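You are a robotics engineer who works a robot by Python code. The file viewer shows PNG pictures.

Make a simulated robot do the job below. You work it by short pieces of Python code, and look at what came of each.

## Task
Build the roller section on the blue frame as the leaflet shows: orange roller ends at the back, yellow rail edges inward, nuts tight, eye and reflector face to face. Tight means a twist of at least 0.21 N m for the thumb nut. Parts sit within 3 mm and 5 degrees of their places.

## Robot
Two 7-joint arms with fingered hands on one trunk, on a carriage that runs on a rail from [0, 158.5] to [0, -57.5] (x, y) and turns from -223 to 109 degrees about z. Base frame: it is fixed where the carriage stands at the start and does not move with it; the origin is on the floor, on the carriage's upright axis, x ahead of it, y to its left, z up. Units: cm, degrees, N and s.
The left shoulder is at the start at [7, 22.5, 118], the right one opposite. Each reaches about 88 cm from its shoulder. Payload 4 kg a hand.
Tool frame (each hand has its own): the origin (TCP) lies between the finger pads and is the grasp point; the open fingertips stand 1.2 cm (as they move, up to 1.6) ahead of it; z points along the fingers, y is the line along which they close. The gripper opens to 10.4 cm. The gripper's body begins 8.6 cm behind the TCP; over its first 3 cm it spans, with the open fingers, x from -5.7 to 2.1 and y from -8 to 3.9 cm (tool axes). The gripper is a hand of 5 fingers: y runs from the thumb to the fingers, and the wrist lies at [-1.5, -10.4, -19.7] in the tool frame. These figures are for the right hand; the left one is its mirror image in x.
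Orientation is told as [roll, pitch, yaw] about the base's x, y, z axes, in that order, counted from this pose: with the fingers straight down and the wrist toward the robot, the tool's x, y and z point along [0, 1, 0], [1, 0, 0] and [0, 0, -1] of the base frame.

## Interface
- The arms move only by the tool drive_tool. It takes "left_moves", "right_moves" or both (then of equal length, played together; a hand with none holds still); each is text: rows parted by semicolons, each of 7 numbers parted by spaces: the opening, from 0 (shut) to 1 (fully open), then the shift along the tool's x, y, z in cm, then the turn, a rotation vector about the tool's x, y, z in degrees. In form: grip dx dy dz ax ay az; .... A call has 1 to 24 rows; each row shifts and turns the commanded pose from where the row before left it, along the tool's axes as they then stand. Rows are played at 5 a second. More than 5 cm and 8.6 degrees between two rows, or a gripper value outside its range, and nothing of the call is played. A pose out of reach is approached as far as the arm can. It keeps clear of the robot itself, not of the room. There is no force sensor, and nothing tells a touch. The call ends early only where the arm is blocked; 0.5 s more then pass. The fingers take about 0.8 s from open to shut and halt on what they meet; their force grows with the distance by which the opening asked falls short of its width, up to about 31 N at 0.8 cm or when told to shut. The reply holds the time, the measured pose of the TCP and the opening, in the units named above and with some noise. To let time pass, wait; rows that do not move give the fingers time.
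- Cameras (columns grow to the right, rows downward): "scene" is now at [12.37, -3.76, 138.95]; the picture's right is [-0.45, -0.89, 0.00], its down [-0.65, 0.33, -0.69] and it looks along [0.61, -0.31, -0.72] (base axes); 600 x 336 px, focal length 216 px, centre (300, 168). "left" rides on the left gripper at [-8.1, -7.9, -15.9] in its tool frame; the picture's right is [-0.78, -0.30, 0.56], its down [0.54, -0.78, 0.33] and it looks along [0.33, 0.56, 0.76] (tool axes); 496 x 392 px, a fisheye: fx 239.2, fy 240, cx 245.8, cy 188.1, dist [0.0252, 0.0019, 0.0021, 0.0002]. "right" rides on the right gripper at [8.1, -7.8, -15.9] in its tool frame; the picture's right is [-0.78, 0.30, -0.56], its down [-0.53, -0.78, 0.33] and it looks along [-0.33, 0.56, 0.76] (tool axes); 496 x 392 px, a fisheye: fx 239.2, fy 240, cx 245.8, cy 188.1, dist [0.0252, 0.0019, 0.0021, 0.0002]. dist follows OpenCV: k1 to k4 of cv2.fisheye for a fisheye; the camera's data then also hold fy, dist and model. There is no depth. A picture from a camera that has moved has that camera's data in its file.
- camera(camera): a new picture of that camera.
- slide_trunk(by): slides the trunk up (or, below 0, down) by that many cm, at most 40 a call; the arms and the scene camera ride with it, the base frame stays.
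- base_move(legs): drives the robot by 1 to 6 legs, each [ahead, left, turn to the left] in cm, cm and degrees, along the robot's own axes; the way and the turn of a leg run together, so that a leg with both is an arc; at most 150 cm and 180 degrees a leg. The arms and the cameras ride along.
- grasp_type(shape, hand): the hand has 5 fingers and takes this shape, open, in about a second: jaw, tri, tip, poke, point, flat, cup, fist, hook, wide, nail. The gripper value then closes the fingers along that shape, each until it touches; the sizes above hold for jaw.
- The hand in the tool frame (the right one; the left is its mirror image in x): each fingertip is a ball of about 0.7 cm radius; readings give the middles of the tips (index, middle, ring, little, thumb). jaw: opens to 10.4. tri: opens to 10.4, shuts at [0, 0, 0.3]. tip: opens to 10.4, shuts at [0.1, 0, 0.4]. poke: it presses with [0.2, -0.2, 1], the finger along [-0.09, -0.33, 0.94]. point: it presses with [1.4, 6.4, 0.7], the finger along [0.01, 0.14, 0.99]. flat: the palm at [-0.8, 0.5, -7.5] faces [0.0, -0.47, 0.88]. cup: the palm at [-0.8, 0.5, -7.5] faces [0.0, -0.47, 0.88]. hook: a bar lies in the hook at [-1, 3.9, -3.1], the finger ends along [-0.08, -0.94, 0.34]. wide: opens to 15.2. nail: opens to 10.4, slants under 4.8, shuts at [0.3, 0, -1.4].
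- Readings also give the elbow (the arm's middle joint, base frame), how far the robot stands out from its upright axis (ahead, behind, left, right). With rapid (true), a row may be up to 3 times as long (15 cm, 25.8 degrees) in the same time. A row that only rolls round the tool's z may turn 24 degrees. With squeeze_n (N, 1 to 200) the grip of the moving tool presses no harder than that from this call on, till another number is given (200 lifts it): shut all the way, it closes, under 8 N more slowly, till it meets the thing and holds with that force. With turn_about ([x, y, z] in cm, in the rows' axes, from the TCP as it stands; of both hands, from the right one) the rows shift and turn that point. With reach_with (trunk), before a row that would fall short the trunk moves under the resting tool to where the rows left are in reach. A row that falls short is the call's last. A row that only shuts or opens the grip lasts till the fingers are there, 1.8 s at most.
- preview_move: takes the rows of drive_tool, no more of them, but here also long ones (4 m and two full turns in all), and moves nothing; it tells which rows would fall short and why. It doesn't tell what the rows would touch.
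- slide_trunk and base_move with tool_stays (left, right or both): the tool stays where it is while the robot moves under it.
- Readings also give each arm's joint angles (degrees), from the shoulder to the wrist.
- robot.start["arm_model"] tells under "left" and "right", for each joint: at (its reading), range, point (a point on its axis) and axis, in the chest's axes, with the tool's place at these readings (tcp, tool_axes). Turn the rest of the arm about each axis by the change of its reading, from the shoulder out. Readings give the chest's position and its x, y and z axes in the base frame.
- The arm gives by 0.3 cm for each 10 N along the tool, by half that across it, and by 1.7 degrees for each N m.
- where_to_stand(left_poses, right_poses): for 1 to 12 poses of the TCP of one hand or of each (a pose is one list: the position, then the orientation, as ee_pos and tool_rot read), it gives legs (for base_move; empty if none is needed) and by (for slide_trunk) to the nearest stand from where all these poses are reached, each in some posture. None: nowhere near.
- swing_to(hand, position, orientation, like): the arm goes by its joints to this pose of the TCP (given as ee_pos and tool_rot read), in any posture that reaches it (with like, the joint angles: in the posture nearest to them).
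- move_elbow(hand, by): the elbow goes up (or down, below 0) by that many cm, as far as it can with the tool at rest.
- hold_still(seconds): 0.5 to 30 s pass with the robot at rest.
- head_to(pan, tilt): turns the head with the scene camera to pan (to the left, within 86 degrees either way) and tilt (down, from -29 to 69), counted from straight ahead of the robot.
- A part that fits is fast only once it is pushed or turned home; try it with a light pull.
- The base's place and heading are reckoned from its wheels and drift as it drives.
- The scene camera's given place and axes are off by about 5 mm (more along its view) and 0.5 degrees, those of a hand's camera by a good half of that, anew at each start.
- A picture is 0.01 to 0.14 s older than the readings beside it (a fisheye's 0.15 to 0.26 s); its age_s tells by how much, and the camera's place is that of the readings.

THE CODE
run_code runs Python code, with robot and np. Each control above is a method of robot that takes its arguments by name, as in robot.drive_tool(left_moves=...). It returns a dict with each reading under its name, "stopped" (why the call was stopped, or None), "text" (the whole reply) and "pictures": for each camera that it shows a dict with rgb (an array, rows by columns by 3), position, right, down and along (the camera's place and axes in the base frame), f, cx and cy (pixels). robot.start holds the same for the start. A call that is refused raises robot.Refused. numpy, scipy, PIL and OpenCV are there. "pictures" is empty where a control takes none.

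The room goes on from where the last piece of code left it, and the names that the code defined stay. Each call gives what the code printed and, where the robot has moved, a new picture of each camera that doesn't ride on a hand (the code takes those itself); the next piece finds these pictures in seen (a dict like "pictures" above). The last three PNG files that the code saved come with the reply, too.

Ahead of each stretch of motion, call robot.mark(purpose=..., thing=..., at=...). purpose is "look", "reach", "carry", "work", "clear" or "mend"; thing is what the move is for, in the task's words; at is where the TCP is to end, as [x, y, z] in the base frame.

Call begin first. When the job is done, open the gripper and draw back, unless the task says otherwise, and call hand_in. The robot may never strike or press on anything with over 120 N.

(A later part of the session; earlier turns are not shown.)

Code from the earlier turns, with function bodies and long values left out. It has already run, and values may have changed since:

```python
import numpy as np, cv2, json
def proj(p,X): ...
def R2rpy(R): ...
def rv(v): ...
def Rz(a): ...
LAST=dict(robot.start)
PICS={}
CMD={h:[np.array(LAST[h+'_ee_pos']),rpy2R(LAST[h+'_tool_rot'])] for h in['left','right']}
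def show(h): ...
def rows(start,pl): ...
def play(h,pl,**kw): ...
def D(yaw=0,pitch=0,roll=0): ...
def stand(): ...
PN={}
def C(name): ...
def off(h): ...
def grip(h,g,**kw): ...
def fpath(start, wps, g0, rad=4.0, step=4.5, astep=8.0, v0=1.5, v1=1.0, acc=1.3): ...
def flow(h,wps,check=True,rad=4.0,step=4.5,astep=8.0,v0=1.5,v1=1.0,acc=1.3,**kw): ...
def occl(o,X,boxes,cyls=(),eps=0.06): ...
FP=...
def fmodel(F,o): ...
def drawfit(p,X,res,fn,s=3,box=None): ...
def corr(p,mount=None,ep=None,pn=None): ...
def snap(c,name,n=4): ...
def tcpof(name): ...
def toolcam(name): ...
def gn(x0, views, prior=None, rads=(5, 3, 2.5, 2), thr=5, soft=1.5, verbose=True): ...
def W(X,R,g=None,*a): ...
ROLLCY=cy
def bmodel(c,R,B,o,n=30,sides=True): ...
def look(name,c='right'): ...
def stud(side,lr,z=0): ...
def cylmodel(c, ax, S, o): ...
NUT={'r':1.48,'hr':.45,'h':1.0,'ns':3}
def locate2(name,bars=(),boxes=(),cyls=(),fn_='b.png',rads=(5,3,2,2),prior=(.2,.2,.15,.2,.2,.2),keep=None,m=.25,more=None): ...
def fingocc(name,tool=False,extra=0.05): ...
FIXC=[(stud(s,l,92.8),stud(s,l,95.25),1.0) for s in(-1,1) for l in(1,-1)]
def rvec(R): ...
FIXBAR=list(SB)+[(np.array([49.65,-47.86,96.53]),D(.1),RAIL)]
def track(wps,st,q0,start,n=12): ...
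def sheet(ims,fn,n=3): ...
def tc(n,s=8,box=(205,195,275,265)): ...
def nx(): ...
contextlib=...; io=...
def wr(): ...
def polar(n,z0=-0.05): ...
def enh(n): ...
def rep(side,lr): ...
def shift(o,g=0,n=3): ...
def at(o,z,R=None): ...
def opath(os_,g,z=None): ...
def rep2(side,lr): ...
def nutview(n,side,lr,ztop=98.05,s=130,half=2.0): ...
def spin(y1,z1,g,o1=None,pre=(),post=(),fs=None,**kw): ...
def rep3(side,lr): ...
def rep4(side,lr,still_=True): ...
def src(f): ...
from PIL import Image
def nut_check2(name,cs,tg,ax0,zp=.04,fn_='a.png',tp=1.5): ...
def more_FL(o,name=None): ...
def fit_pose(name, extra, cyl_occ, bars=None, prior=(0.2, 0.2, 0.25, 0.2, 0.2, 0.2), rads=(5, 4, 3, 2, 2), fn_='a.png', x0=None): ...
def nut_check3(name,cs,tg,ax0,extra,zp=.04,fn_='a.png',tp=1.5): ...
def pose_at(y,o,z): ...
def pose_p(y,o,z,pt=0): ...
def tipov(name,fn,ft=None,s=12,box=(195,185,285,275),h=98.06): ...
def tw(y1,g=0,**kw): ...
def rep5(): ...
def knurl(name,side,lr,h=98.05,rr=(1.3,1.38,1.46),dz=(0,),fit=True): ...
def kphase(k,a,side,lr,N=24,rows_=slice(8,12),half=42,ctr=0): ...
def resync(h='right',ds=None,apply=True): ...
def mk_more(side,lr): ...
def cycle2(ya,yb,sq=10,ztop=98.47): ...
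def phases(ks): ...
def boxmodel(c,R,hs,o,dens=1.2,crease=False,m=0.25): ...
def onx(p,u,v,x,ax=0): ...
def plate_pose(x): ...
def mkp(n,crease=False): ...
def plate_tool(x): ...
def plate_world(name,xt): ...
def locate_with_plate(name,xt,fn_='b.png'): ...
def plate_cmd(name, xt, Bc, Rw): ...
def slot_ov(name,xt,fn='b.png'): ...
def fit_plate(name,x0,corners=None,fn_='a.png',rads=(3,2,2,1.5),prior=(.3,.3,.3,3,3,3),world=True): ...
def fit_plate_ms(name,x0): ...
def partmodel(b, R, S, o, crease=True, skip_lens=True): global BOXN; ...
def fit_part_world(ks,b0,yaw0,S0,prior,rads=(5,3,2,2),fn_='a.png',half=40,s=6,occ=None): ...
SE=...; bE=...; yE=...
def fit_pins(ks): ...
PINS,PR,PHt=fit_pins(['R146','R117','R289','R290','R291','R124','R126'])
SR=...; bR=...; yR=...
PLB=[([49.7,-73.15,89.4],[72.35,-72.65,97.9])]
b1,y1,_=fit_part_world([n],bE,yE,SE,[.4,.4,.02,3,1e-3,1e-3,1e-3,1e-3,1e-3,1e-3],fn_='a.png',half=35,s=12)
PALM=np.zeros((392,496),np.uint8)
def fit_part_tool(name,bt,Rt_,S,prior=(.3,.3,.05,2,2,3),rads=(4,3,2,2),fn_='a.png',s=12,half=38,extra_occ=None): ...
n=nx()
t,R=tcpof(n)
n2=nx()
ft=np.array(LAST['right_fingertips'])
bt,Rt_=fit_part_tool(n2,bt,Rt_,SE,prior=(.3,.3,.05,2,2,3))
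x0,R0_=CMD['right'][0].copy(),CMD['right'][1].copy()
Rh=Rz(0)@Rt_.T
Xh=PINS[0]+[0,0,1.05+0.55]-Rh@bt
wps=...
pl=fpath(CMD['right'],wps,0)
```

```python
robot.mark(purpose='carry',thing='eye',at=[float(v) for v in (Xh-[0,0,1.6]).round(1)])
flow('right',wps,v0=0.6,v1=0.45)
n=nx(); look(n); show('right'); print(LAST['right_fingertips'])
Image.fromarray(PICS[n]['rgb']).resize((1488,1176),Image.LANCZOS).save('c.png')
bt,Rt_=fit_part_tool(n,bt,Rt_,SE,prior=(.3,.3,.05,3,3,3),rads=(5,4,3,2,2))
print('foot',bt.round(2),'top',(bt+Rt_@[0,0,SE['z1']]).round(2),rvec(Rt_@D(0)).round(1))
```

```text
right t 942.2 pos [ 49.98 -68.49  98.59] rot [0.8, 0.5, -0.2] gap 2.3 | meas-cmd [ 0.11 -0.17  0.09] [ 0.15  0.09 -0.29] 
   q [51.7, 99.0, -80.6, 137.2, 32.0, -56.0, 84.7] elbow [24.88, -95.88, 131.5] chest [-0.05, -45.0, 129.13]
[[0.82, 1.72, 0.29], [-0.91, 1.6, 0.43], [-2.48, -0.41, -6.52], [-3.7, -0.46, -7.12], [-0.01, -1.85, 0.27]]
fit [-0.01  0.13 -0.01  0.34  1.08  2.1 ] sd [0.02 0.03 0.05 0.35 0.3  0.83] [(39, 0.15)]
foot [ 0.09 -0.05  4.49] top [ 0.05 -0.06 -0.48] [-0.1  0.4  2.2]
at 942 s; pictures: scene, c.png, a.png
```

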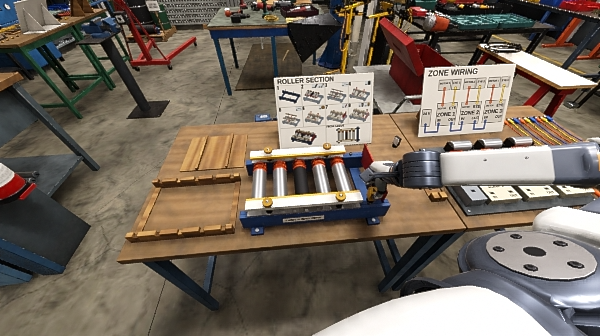

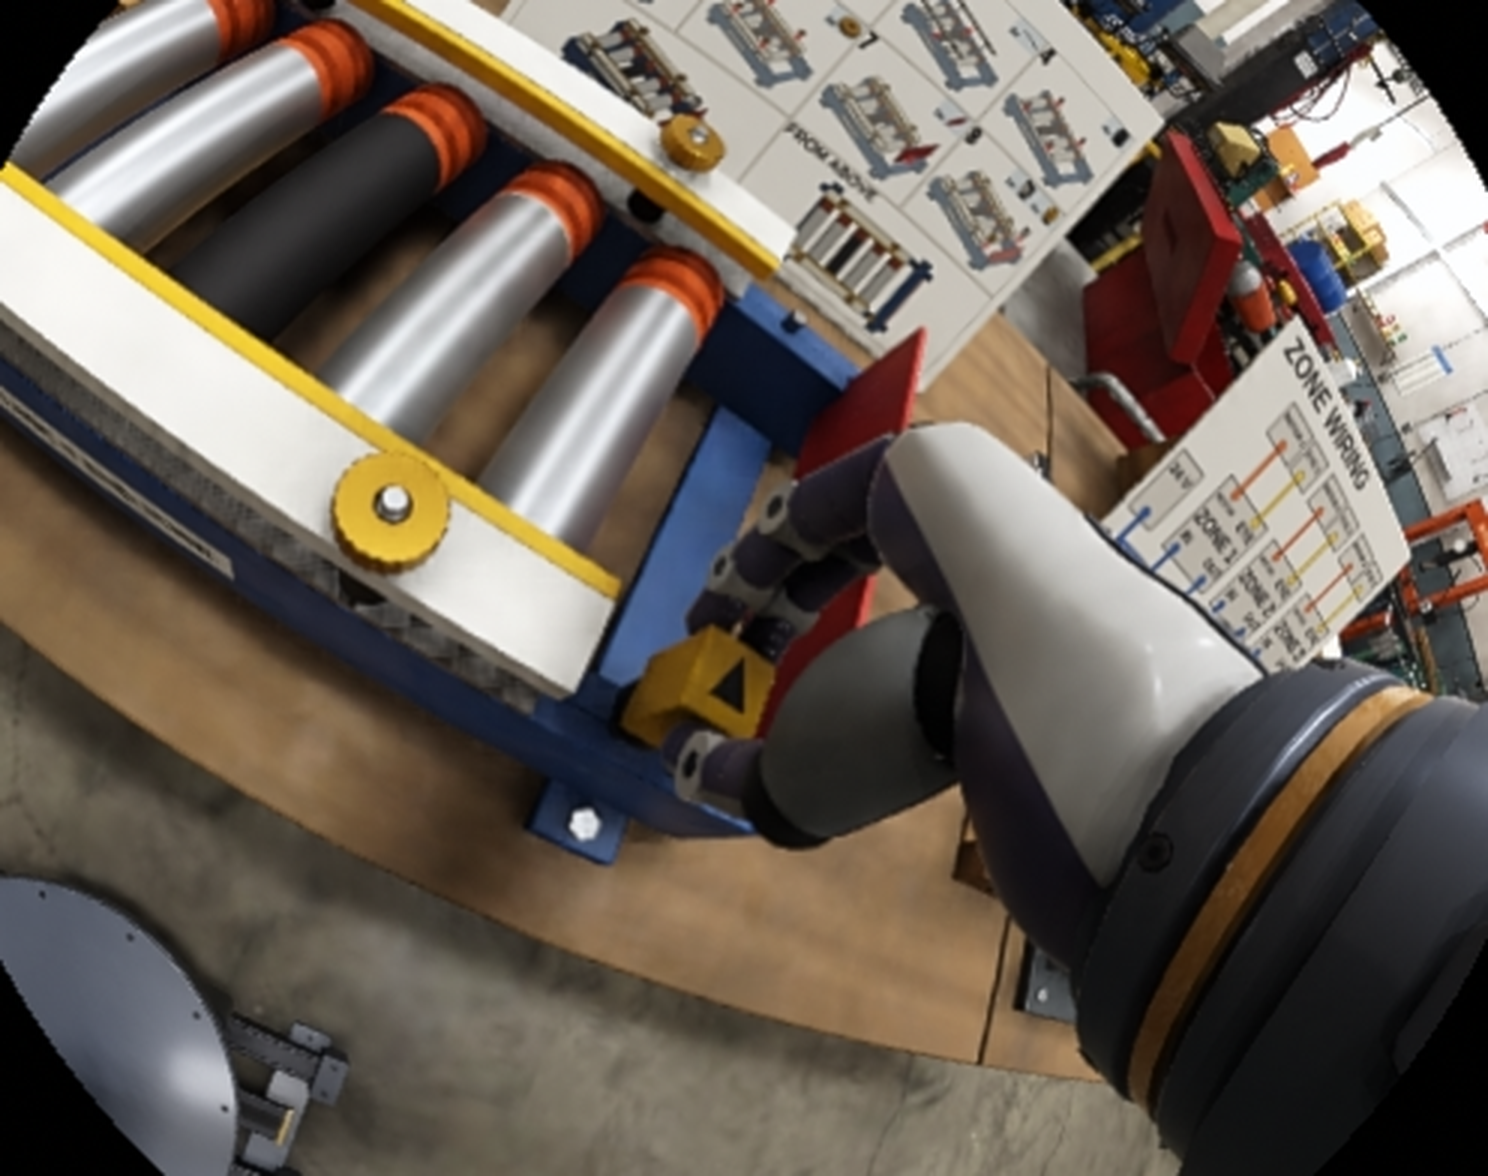

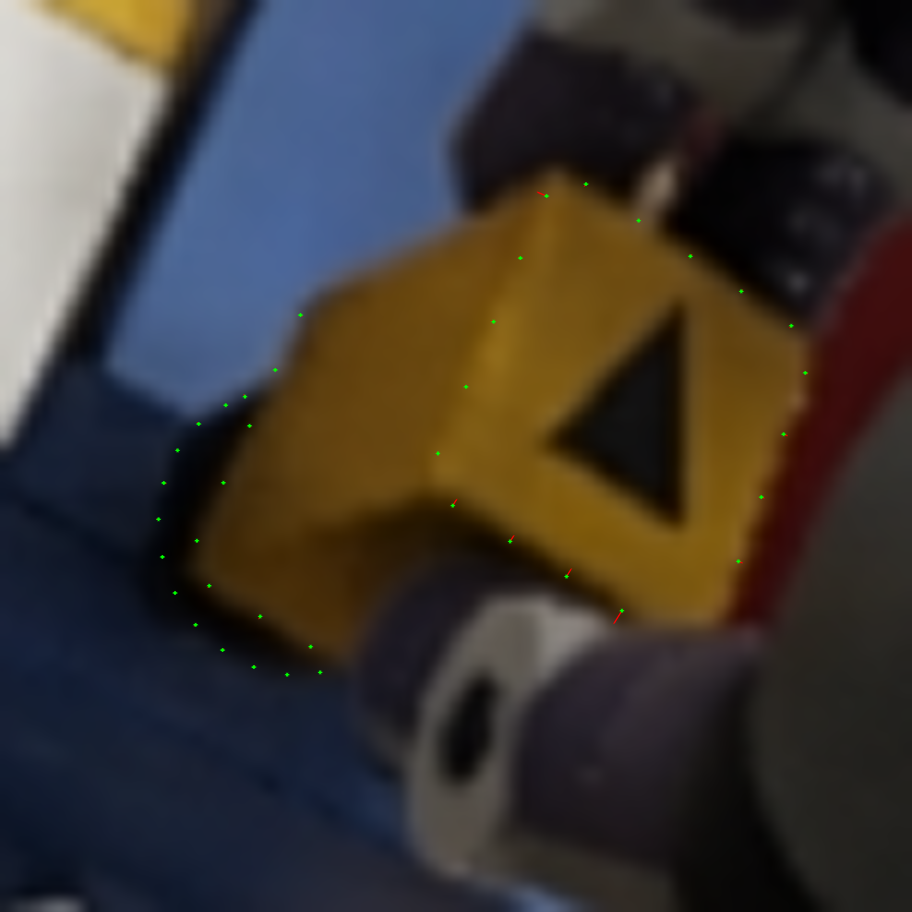

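```python
def locate3(name,cyl_occ=(),boxes=None,fn_='b.png',prior=(.2,.2,.15,.2,.2,.2),rads=(5,3,2,2)):
    boxes=PLB if boxes is None else boxes
    P_=PICS[name]; p0=C(name); o=p0['position']; X,Tn,oc=fmodel(FP,o); vis=~occl(*oc); own=-np.ones(len(X),int); m=.25
    for i,(c,Rb,B) in enumerate(FIXBAR):
        X2,T2,v2=bmodel(c,Rb,B,o,n=24,sides=False); k=len(X2)-24; X=np.r_[X,X2[:k]]; Tn=np.r_[Tn,T2[:k]]; vis=np.r_[vis,v2[:k]]; own=np.r_[own,np.full(k,i)]
    bx=[(np.array(a)-m,np.array(b)+m) for a,b in boxes]
    vis&=~occl(o,X,bx,[(a,b,r+m*.5) for a,b,r in list(FIXC)+list(cyl_occ)+list(ROLLCY)],.06)
    for i,(c,Rb,B) in enumerate(FIXBAR):
        vis&=(own==i)|~occl(Rb.T@(o-c),(X-c)@Rb,[([-B['L']-m,B['v0']-m,-m*.4],[B['L']+m,B['v1']+m,B['t']+m*.4])],(),.06)
    for s_,l_ in [(1,1),(1,-1),(-1,1),(-1,-1)]:
        X2,T2,v2=cylmodel(stud(s_,l_,98.06),[0,0,-1.],NUT,o); v2[24:40]=False; v2&=~occl(o,X2,bx,[(a,b,r+.1) for a,b,r in cyl_occ],.02); v2[1::2]=False
        X=np.r_[X,X2]; Tn=np.r_[Tn,T2]; vis=np.r_[vis,v2]
    x,out=gn(np.zeros(6),[(lambda x:corr(P_,pn=x),lambda x:(X,Tn,vis),True)],prior=prior,rads=rads); PN[name]=x
    if fn_: drawfit(*out[0],fn_)
    return x
def part_err(name,bt,Rt_,pin,yaw,others=(),fn_='b.png'):
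    t,R=tcpof(name); b=t+R@bt
    locate3(name,[(b,b+R@Rt_@[0,0,5.2],1.8)]+list(others),fn_=fn_)
    t,R=tcpof(name); b=t+R@bt; Rw=R@Rt_; e=b-pin; a=rvec(Rw@Rz(-yaw))
    print('foot-pin base',e.round(2),'rot',a.round(1)); return e,a
e,a=part_err(n,bt,Rt_,PINS[0],0)
```

```text
fit [-0.01 -0.05 -0.   -0.44  0.01 -0.05] sd [0.01 0.01 0.03 0.08 0.05 0.04] [(152, 0.34)]
foot-pin base [ 0.16 -0.12  1.69] rot [ 0.7  0.5 -2.4]
at 942 s; pictures: b.png
```

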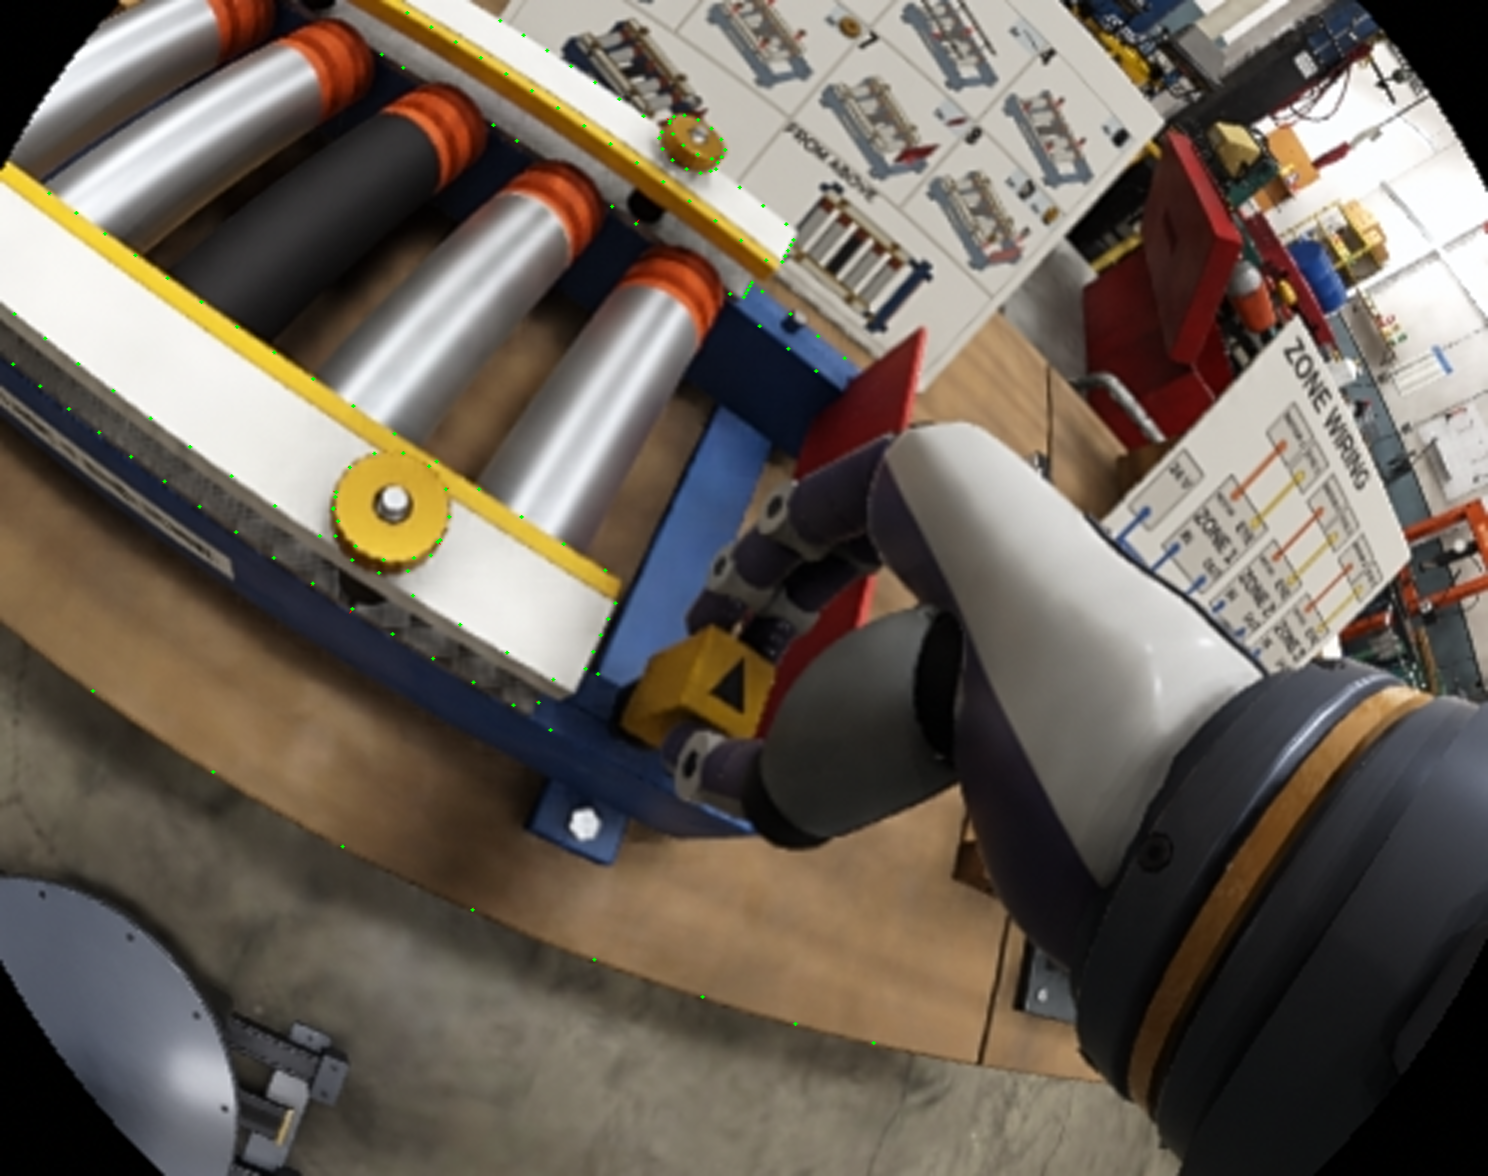

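```python
def corr_move(bt,d,a,g=0,**kw):
    x0,R0_=CMD['right'][0].copy(),CMD['right'][1].copy(); R1=rv(a)@R0_
    return x0+R0_@bt-R1@bt+np.array(d),R1
x,Rr=corr_move(bt,[-0.12,0.08,-0.45],[-0.7,-0.5,2.0])
flow('right',[(x,Rr,0)],step=.2,astep=1,v0=.2,v1=.15,acc=.1)
n=nx(); look(n); show('right')
bt,Rt_=fit_part_tool(n,bt,Rt_,SE,prior=(.2,.2,.05,2,2,2)); print('foot',bt.round(2),rvec(Rt_@D(0)).round(1))
e,a=part_err(n,bt,Rt_,PINS[0],0,fn_=None)
```

```text
right t 943.7 pos [ 49.71 -68.15  98.05] rot [0.1, -0.2, 2.2] gap 2.3 | meas-cmd [-0.01  0.03 -0.  ] [ 0.16 -0.11  0.11] 
   q [50.9, 98.7, -81.3, 137.3, 29.5, -54.9, 84.3] elbow [25.66, -95.63, 131.29] chest [-0.06, -44.99, 129.13]
fit [-0.01  0.01 -0.    0.09  0.05 -0.04] sd [0.02 0.03 0.04 0.33 0.3  0.78] [(39, 0.16)]
foot [ 0.09 -0.05  4.49] [0.  0.5 2.2]
fit [ 0.01 -0.07 -0.03 -0.35 -0.02 -0.09] sd [0.01 0.01 0.03 0.08 0.05 0.04] [(150, 0.35)]
foot-pin base [0.07 0.09 1.18] rot [ 0.3 -0.1 -0.1]
at 944 s; pictures: scene, a.png
```

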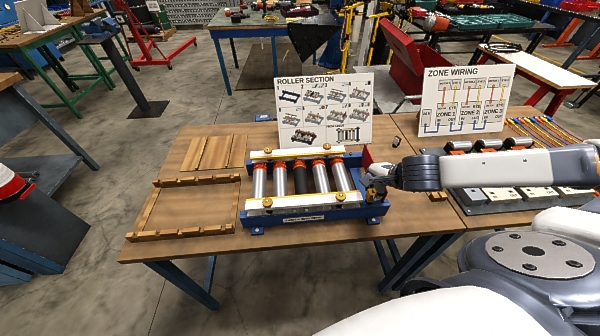

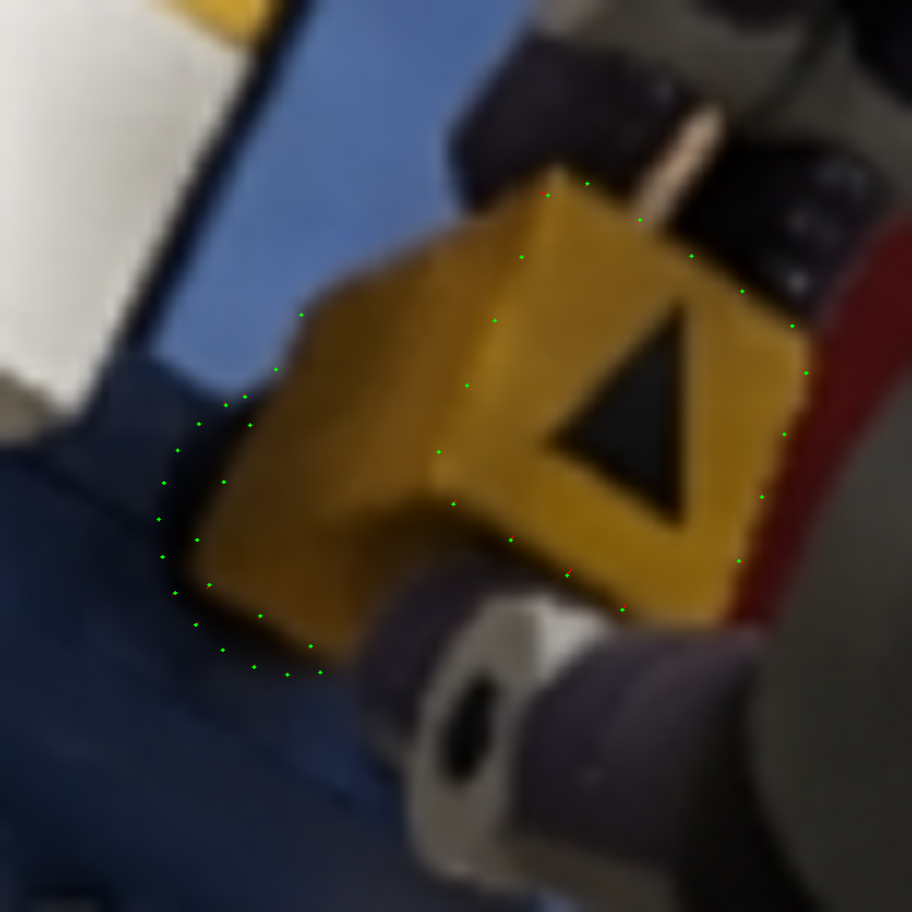

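```python
def arrow(name,b,Rw,S,fn=None,yaw=0):
    p=C(name); g=np.arange(-1.5,1.5,.01); X,Y=np.meshgrid(g,g,indexing='ij')
    top=b+Rw@[0,0,S['z1']]; B=Rz(yaw)
    P_=top+X[...,None]*B[:,0]+Y[...,None]*B[:,1]; uv=proj(p,P_.reshape(-1,3)).reshape(len(g),len(g),2).astype(np.float32)
    im=cv2.remap(p['rgb'],uv[...,0],uv[...,1],cv2.INTER_CUBIC); r=im[...,0].astype(float)
    inn=(np.abs(X)<1.0)&(np.abs(Y)<.9); lo,hi=np.percentile(r[inn],5),np.percentile(r[inn],70); m=((r<(lo+hi)/2)&inn).astype(np.uint8)
    k,lab=cv2.connectedComponents(m); m=(lab==lab[135,150])
    # symmetry axis: mid line of the triangle between 15% and 85% of its length
    xs=np.where(m.any(1))[0]; a,b_=xs[0]+int(.25*len(xs)),xs[0]+int(.85*len(xs))
    mid=np.array([g[m[i]].mean() for i in range(a,b_)]); sl=np.polyfit(g[a:b_],mid,1)
    ys_=np.where(m.any(0))[0]; a,b_=ys_[0]+int(.2*len(ys_)),ys_[0]+int(.8*len(ys_))
    base=np.array([g[m[:,j]].min() for j in range(a,b_)]); sb=np.polyfit(g[a:b_],base,1)
    print(name,'arrow axis %.1f, base normal %.1f'%(yaw+np.degrees(np.arctan(sl[0])),yaw-np.degrees(np.arctan(sb[0]))),'centre off',round(sl[1],2))
    return cv2.resize(im[::-1,::-1],(450,450))
t,R=tcpof(n); ims=[arrow(n,t+R@bt,R@Rt_,SE)]
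for k in ['R260','R261','R295']: ims.append(arrow(k,bE,Rz(yE),SE,yaw=yE))
sheet(ims,'a.png',4)
```

```text
R299 arrow axis 0.9, base normal -0.6 centre off -0.08
R260 arrow axis -78.5, base normal -79.4 centre off 0.03
R261 arrow axis -79.3, base normal -78.3 centre off 0.04
R295 arrow axis -78.8, base normal -78.4 centre off -0.09
at 944 s; pictures: a.png
```

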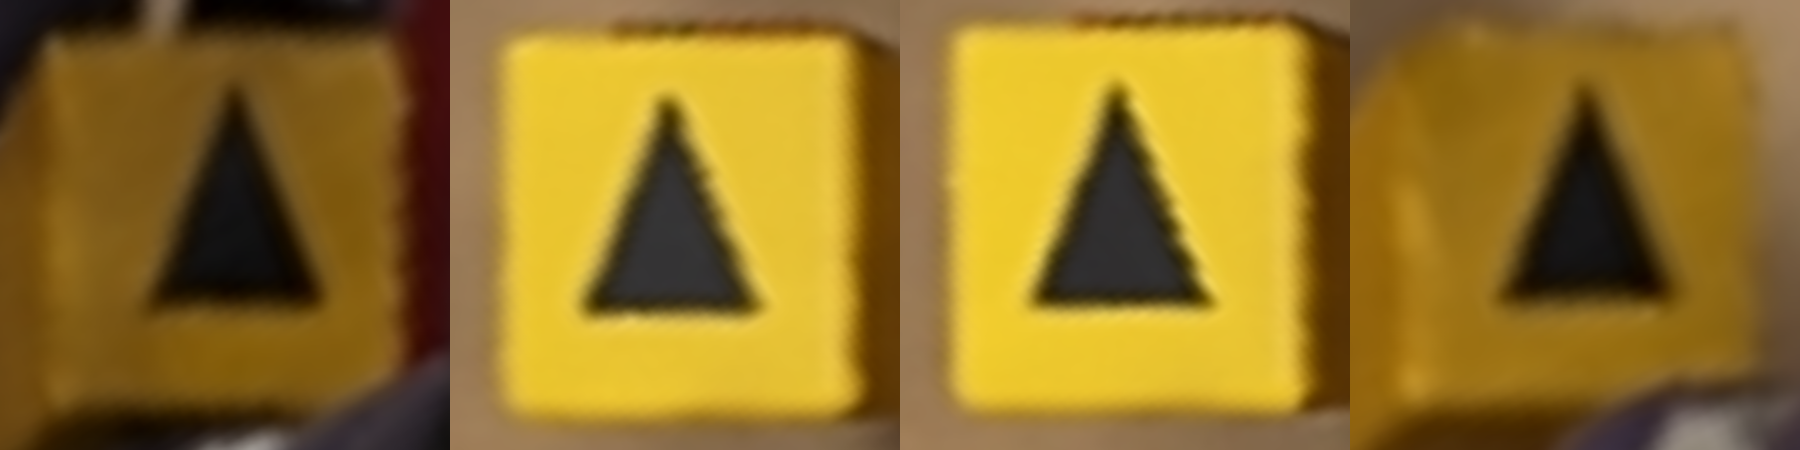

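```python
x0,R0_=CMD['right'][0].copy(),CMD['right'][1].copy()
flow('right',[(x0+[-0.06,-0.05,-0.1],R0_,0,.03),(x0+[-0.06,-0.05,-0.7],R0_,0)],step=.2,v0=.12,v1=.15,acc=.1)
nprev=n; n=nx(); look(n); show('right'); print(LAST['right_fingertips'])
bt2,Rt2=fit_part_tool(n,bt,Rt_,SE,prior=(.2,.2,.3,2,2,2)); print('foot',bt2.round(2),rvec(Rt2@D(0)).round(1))
e,a=part_err(n,bt2,Rt2,PINS[0],0,fn_=None)
sheet([tc(nprev),tc(n)],'b.png',2)
```

```text
right t 945.5 pos [ 49.69 -68.26  97.34] rot [0.1, -0.2, 2.2] gap 2.3 | meas-cmd [ 0.03 -0.03 -0.01] [ 0.16 -0.11  0.11] 
   q [50.3, 98.1, -82.2, 137.0, 27.6, -54.6, 85.5] elbow [25.9, -95.16, 131.04] chest [-0.05, -45.0, 129.13]
[[0.82, 1.72, 0.29], [-0.91, 1.6, 0.43], [-2.48, -0.41, -6.52], [-3.7, -0.46, -7.12], [-0.01, -1.85, 0.27]]
fit [-0.02  0.   -0.01 -0.2  -1.05 -0.26] sd [0.04 0.05 0.1  0.37 0.33 0.78] [(39, 0.2)]
foot [-0.   -0.03  4.48] [-0.2 -0.6  1.9]
fit [ 0.03 -0.02 -0.01 -0.32 -0.   -0.08] sd [0.01 0.01 0.02 0.08 0.05 0.04] [(147, 0.33)]
foot-pin base [-0.04 -0.02  0.46] rot [-0.8 -0.4  0.2]
at 945 s; pictures: scene, a.png, b.png
```

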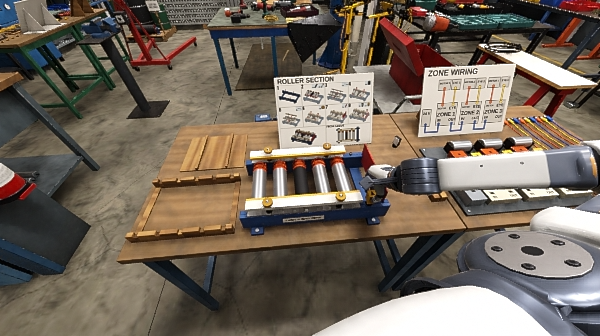

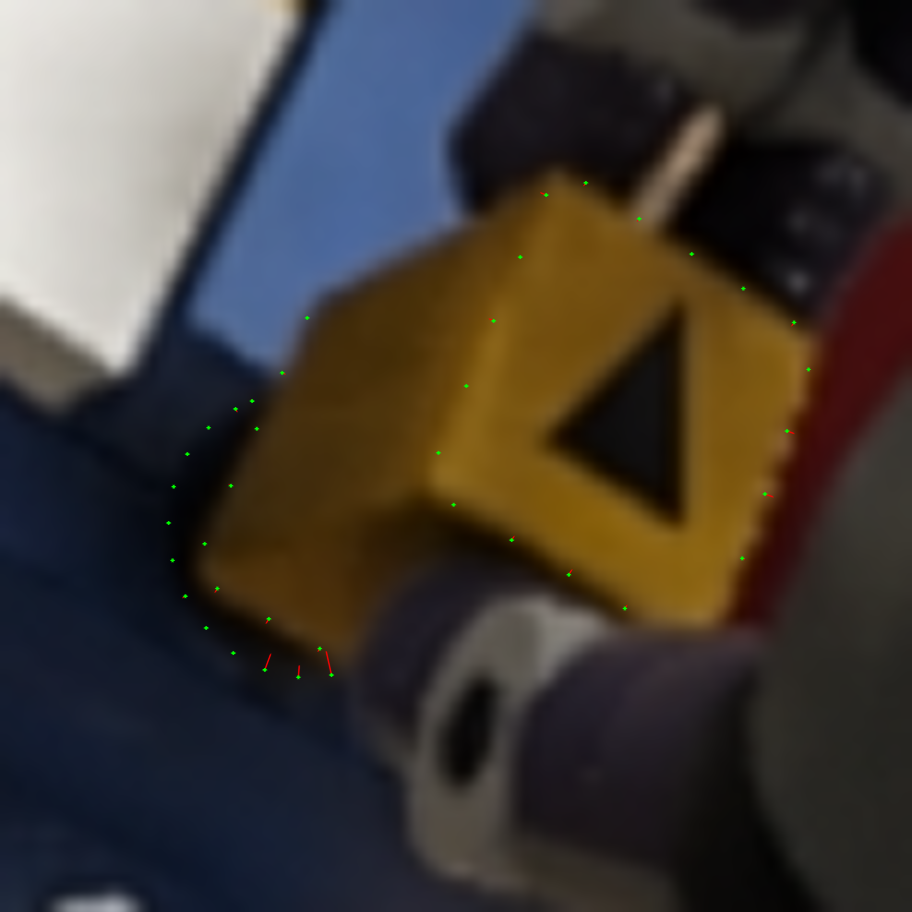

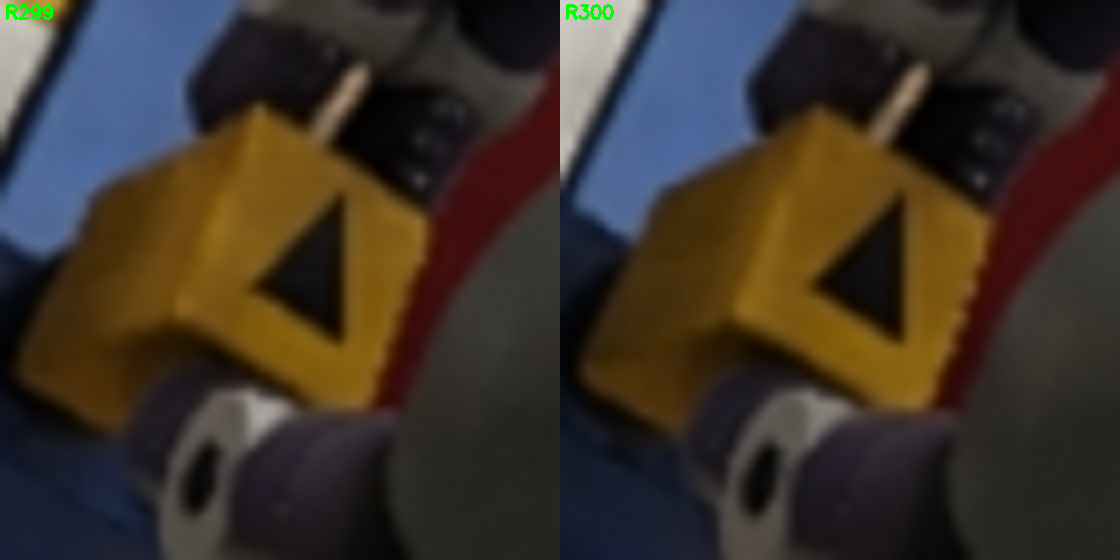

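```python
x0,R0_=CMD['right'][0].copy(),CMD['right'][1].copy()
robot.mark(purpose='work',thing='eye',at=[49.7,-68.3,96.9])
flow('right',[(x0+[0,0,-0.95],R0_,0)],step=.3,v0=.2,v1=.15,acc=.1,squeeze_n=16)
nprev=n; n=nx(); look(n); show('right'); print(LAST['right_fingertips'])
bt3,Rt3=fit_part_tool(n,bt2,Rt2,SE,prior=(.2,.2,.3,2,2,2)); print('foot',bt3.round(2),rvec(Rt3@D(0)).round(1))
e,a=part_err(n,bt3,Rt3,PINS[0],0,fn_=None)
t,R=tcpof(n); arrow(n,t+R@bt3,R@Rt3,SE)
sheet([tc(nprev),tc(n)],'b.png',2)
```

```text
right t 947.1 pos [ 49.63 -68.26  96.85] rot [0.1, -0.4, 2.1] gap 2.15 | meas-cmd [-0.03 -0.03  0.45] [ 0.17 -0.31  0.01] 
   q [49.7, 97.6, -82.8, 136.5, 26.0, -54.2, 86.6] elbow [25.87, -95.58, 131.08] chest [-0.1, -45.03, 129.07]
[[0.82, 1.72, 0.29], [-0.91, 1.6, 0.43], [-2.48, -0.41, -6.52], [-3.7, -0.46, -7.12], [-0.05, -1.95, 0.33]]
fit [-0.07  0.04 -0.06  0.24  0.28 -1.71] sd [0.05 0.05 0.1  0.36 0.35 0.82] [(37, 0.22)]
foot [-0.05 -0.01  4.42] [ 0.1 -0.3  0.2]
fit [ 0.04 -0.04 -0.02 -0.4   0.02 -0.  ] sd [0.01 0.01 0.02 0.07 0.04 0.04] [(161, 0.31)]
foot-pin base [ 0.03 -0.05  0.06] rot [-0.6 -0.4  1.9]
R301 arrow axis 2.9, base normal 2.3 centre off -0.09
at 947 s; pictures: scene, a.png, b.png
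```

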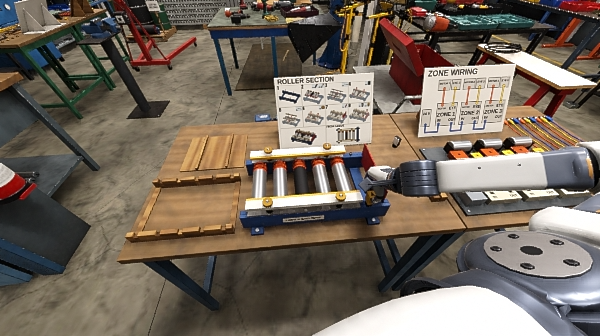

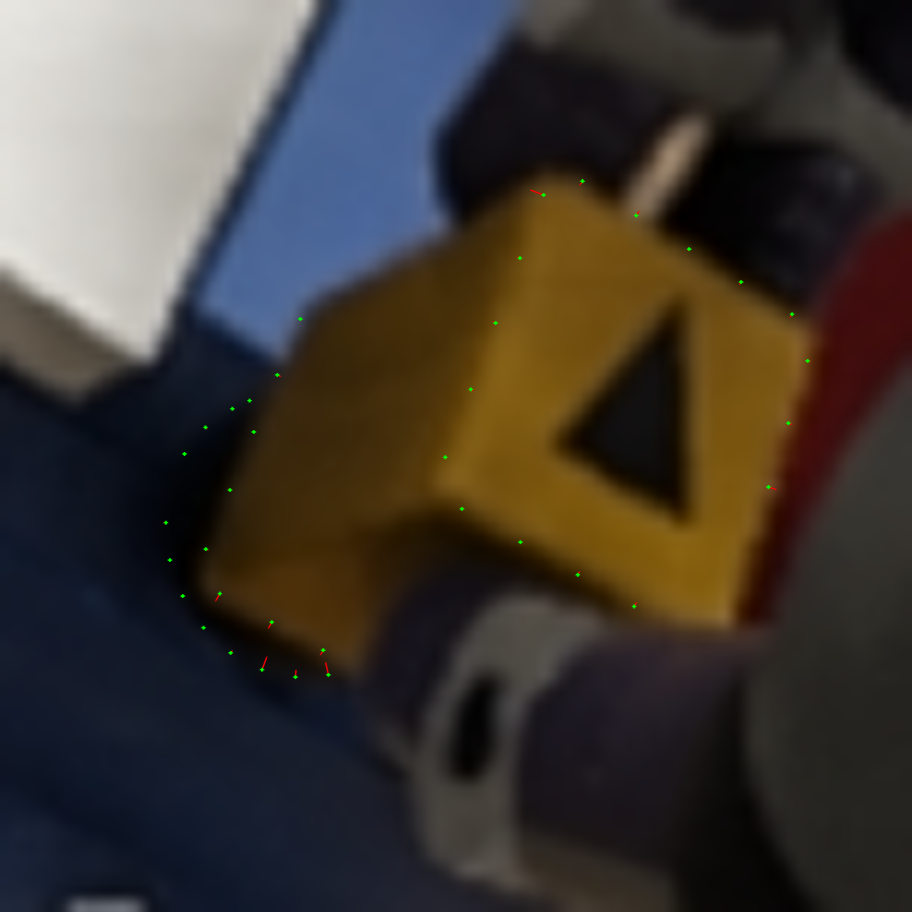

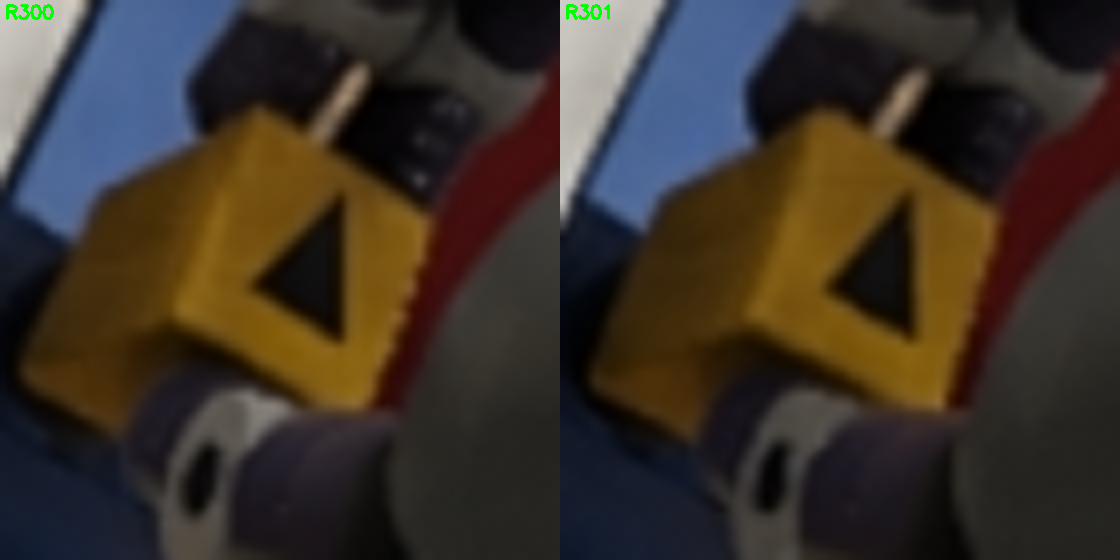

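```python
x,Rr=corr_move(bt3,[0,0,0.25],[0,0,-2.2])
x0,R0_=CMD['right'][0].copy(),CMD['right'][1].copy()
xm,Rm=corr_move(bt3,[0,0,0.1],[0,0,-1.1])
play('right',[(xm,Rm,0),(x,Rr,0),(x,Rr,0)])
n1=nx(); look(n1)
with contextlib.redirect_stdout(io.StringIO()):
    bt3,Rt3=fit_part_tool(n1,bt3,Rt3,SE,prior=(.2,.2,.3,2,2,2)); e,a=part_err(n1,bt3,Rt3,PINS[0],0,fn_=None)
t,R=tcpof(n1); print(e.round(2),a.round(1)); arrow(n1,t+R@bt3,R@Rt3,SE)
robot.mark(purpose='clear',thing='eye',at=[49.7,-68.3,102.0])
play('right',[(x+[0,0,0.1],Rr,0.26),(x+[0,0,0.2],Rr,0.33),(x+[0,0,0.25],Rr,0.37)])
n=nx(); look(n); show('right')
bt4,Rt4=fit_part_tool(n,bt3,Rt3,SE,prior=(.3,.3,.3,2,2,3)); e,a=part_err(n,bt4,Rt4,PINS[0],0,fn_=None)
t,R=tcpof(n); arrow(n,t+R@bt4,R@Rt4,SE)
sheet([tc(n1),tc(n)],'b.png',2)
```

```text
[ 0.04 -0.07 -0.03] [-0.3 -0.2  1.9]
R302 arrow axis 4.5, base normal 1.7 centre off -0.1
right t 950.3 pos [ 49.64 -68.22  96.85] rot [0.1, -0.2, -0.1] gap 3.98 | meas-cmd [-0.02  0.01 -0.05] [ 0.16 -0.12  0.01] 
   q [49.9, 96.9, -82.6, 136.8, 26.3, -56.5, 88.4] elbow [26.22, -95.36, 130.75] chest [0.03, -45.05, 129.24]
fit [ 0.02 -0.06 -0.13 -0.08 -0.25  1.53] sd [0.05 0.04 0.1  0.35 0.35 0.81] [(40, 0.16)]
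fit [ 0.01  0.    0.06 -0.25  0.03 -0.02] sd [0.01 0.01 0.02 0.08 0.05 0.04] [(151, 0.35)]
foot-pin base [-0.05 -0.    0.07] rot [-0.5 -0.1  0.2]
R303 arrow axis 0.0, base normal -0.9 centre off -0.08
at 950 s; pictures: scene, a.png, b.png
```

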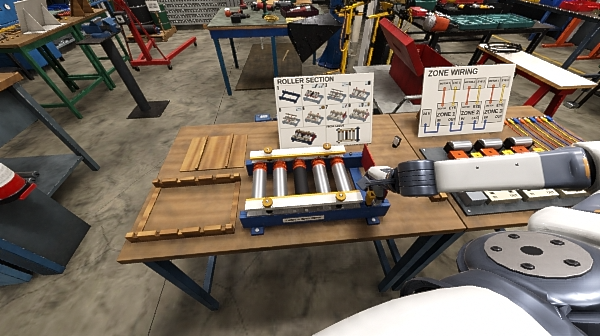

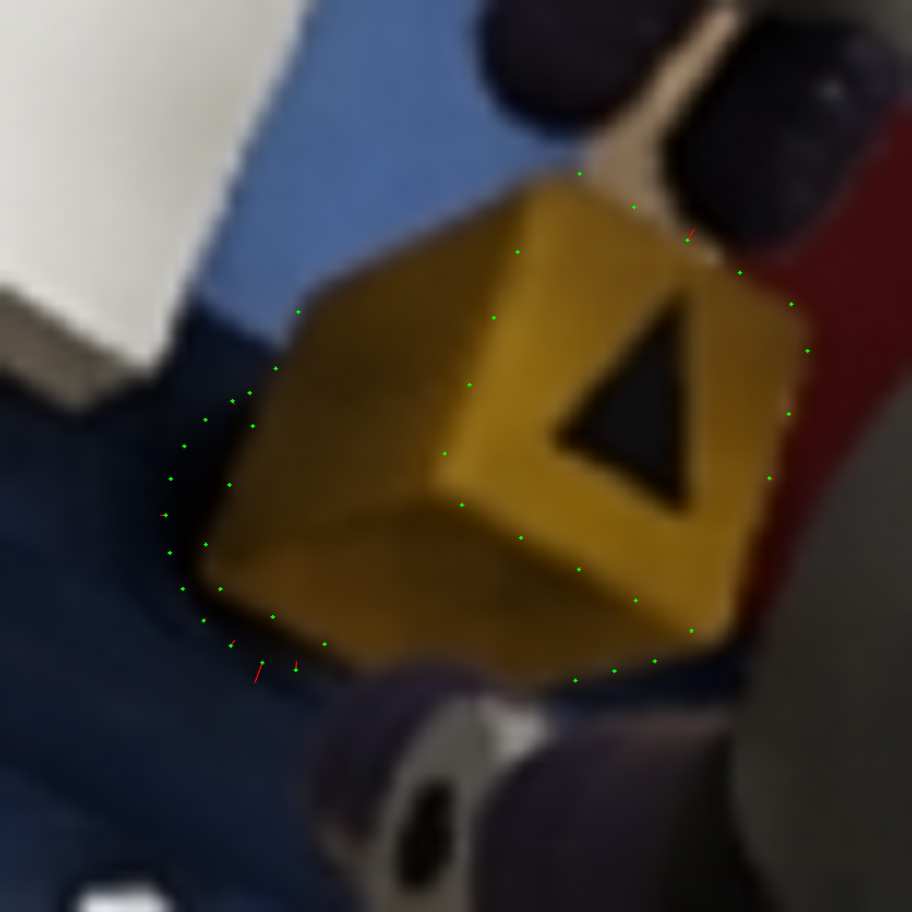

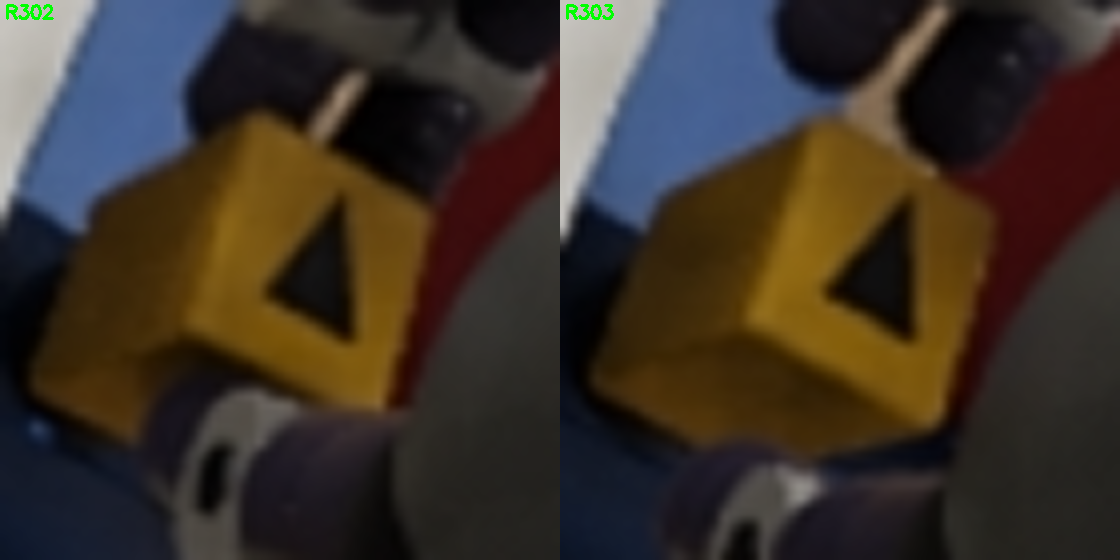

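```python
EYEC=(PINS[0].copy(),PINS[0]+[0,0,5.1],1.75)
bR,yR,SR=fit_part_world(['R295','R296','R297','R289','R290','R293','R124'],bR,yR,dict(SR,topcrease=False),[.3,.3,.03,4,.1,.1,.05,.1,.02,.05],fn_='b.png',half=32,s=8)
x0,R0_=CMD['right'][0].copy(),CMD['right'][1].copy()
Rg=D(yR-180); Xg=np.array([bR[0],bR[1],bR[2]+SR['z1']-0.55])
via=[(x0+[0,0,5.5],R0_,0.37,2),W([60,-76,102.5],D(-20),0.33,6),W([81.5,-91.5,98.5],Rg,0.28,4),W(Xg+[0,0,2.7],Rg,0.28)]
full=via+[W(Xg,Rg,.28)]
print(track(full,stand(),LAST['right_joint angles'],CMD['right']))
pl=fpath(CMD['right'],full,.39); k=int(np.ceil(len(pl)/24))
print(robot.preview_move(right_moves='; '.join(rows(CMD['right'],pl[::-1][::k][::-1])))['text'][:500])
```

```text
fit [ 0.01 -0.09  0.02 -9.16  0.04 -0.02  0.02 -0.06  0.01  0.01] sd [0.01 0.03 0.02 0.57 0.03 0.01 0.03 0.03 0.01 0.03] [(49, 0.31), (49, 0.28), (49, 0.6), (50, 0.17), (51, 0.26), (50, 0.33), (50, 0.45)]
[ 83.58 -92.85  84.84] 112.6 {'hx': 0.66, 'hy': 1.47, 'z0': 1.47, 'z1': 5.15, 'r': 1.15, 'cx': 0.03, 'topcrease': 0.0}
[(98, 137, 0.0), (100, 135, 0.01), (95, 120, 0.0), (87, 103, 0.0), (76, 80, 0.0), (58, 44, 0.0), (47, 20, 1.87), (47, 20, 2.9)]
right hand would fall short: row 12, 13, 14 (row 12: the arm is stretched; short by 0.3 cm and 0.0 degrees; no clear posture reaches the last pose from here; with reach_with the robot looks for a place from which the rows are in reach)
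right fingertips at the last pose, as now bent (base frame): [[85.4, -95.1, 89.0], [83.8, -95.7, 89.0], [81.0, -93.2, 94.9], [79.9, -93.6, 95.7], [82.5, -90.4, 89.1]]
at 950 s; pictures: scene, t.png, b.png
```

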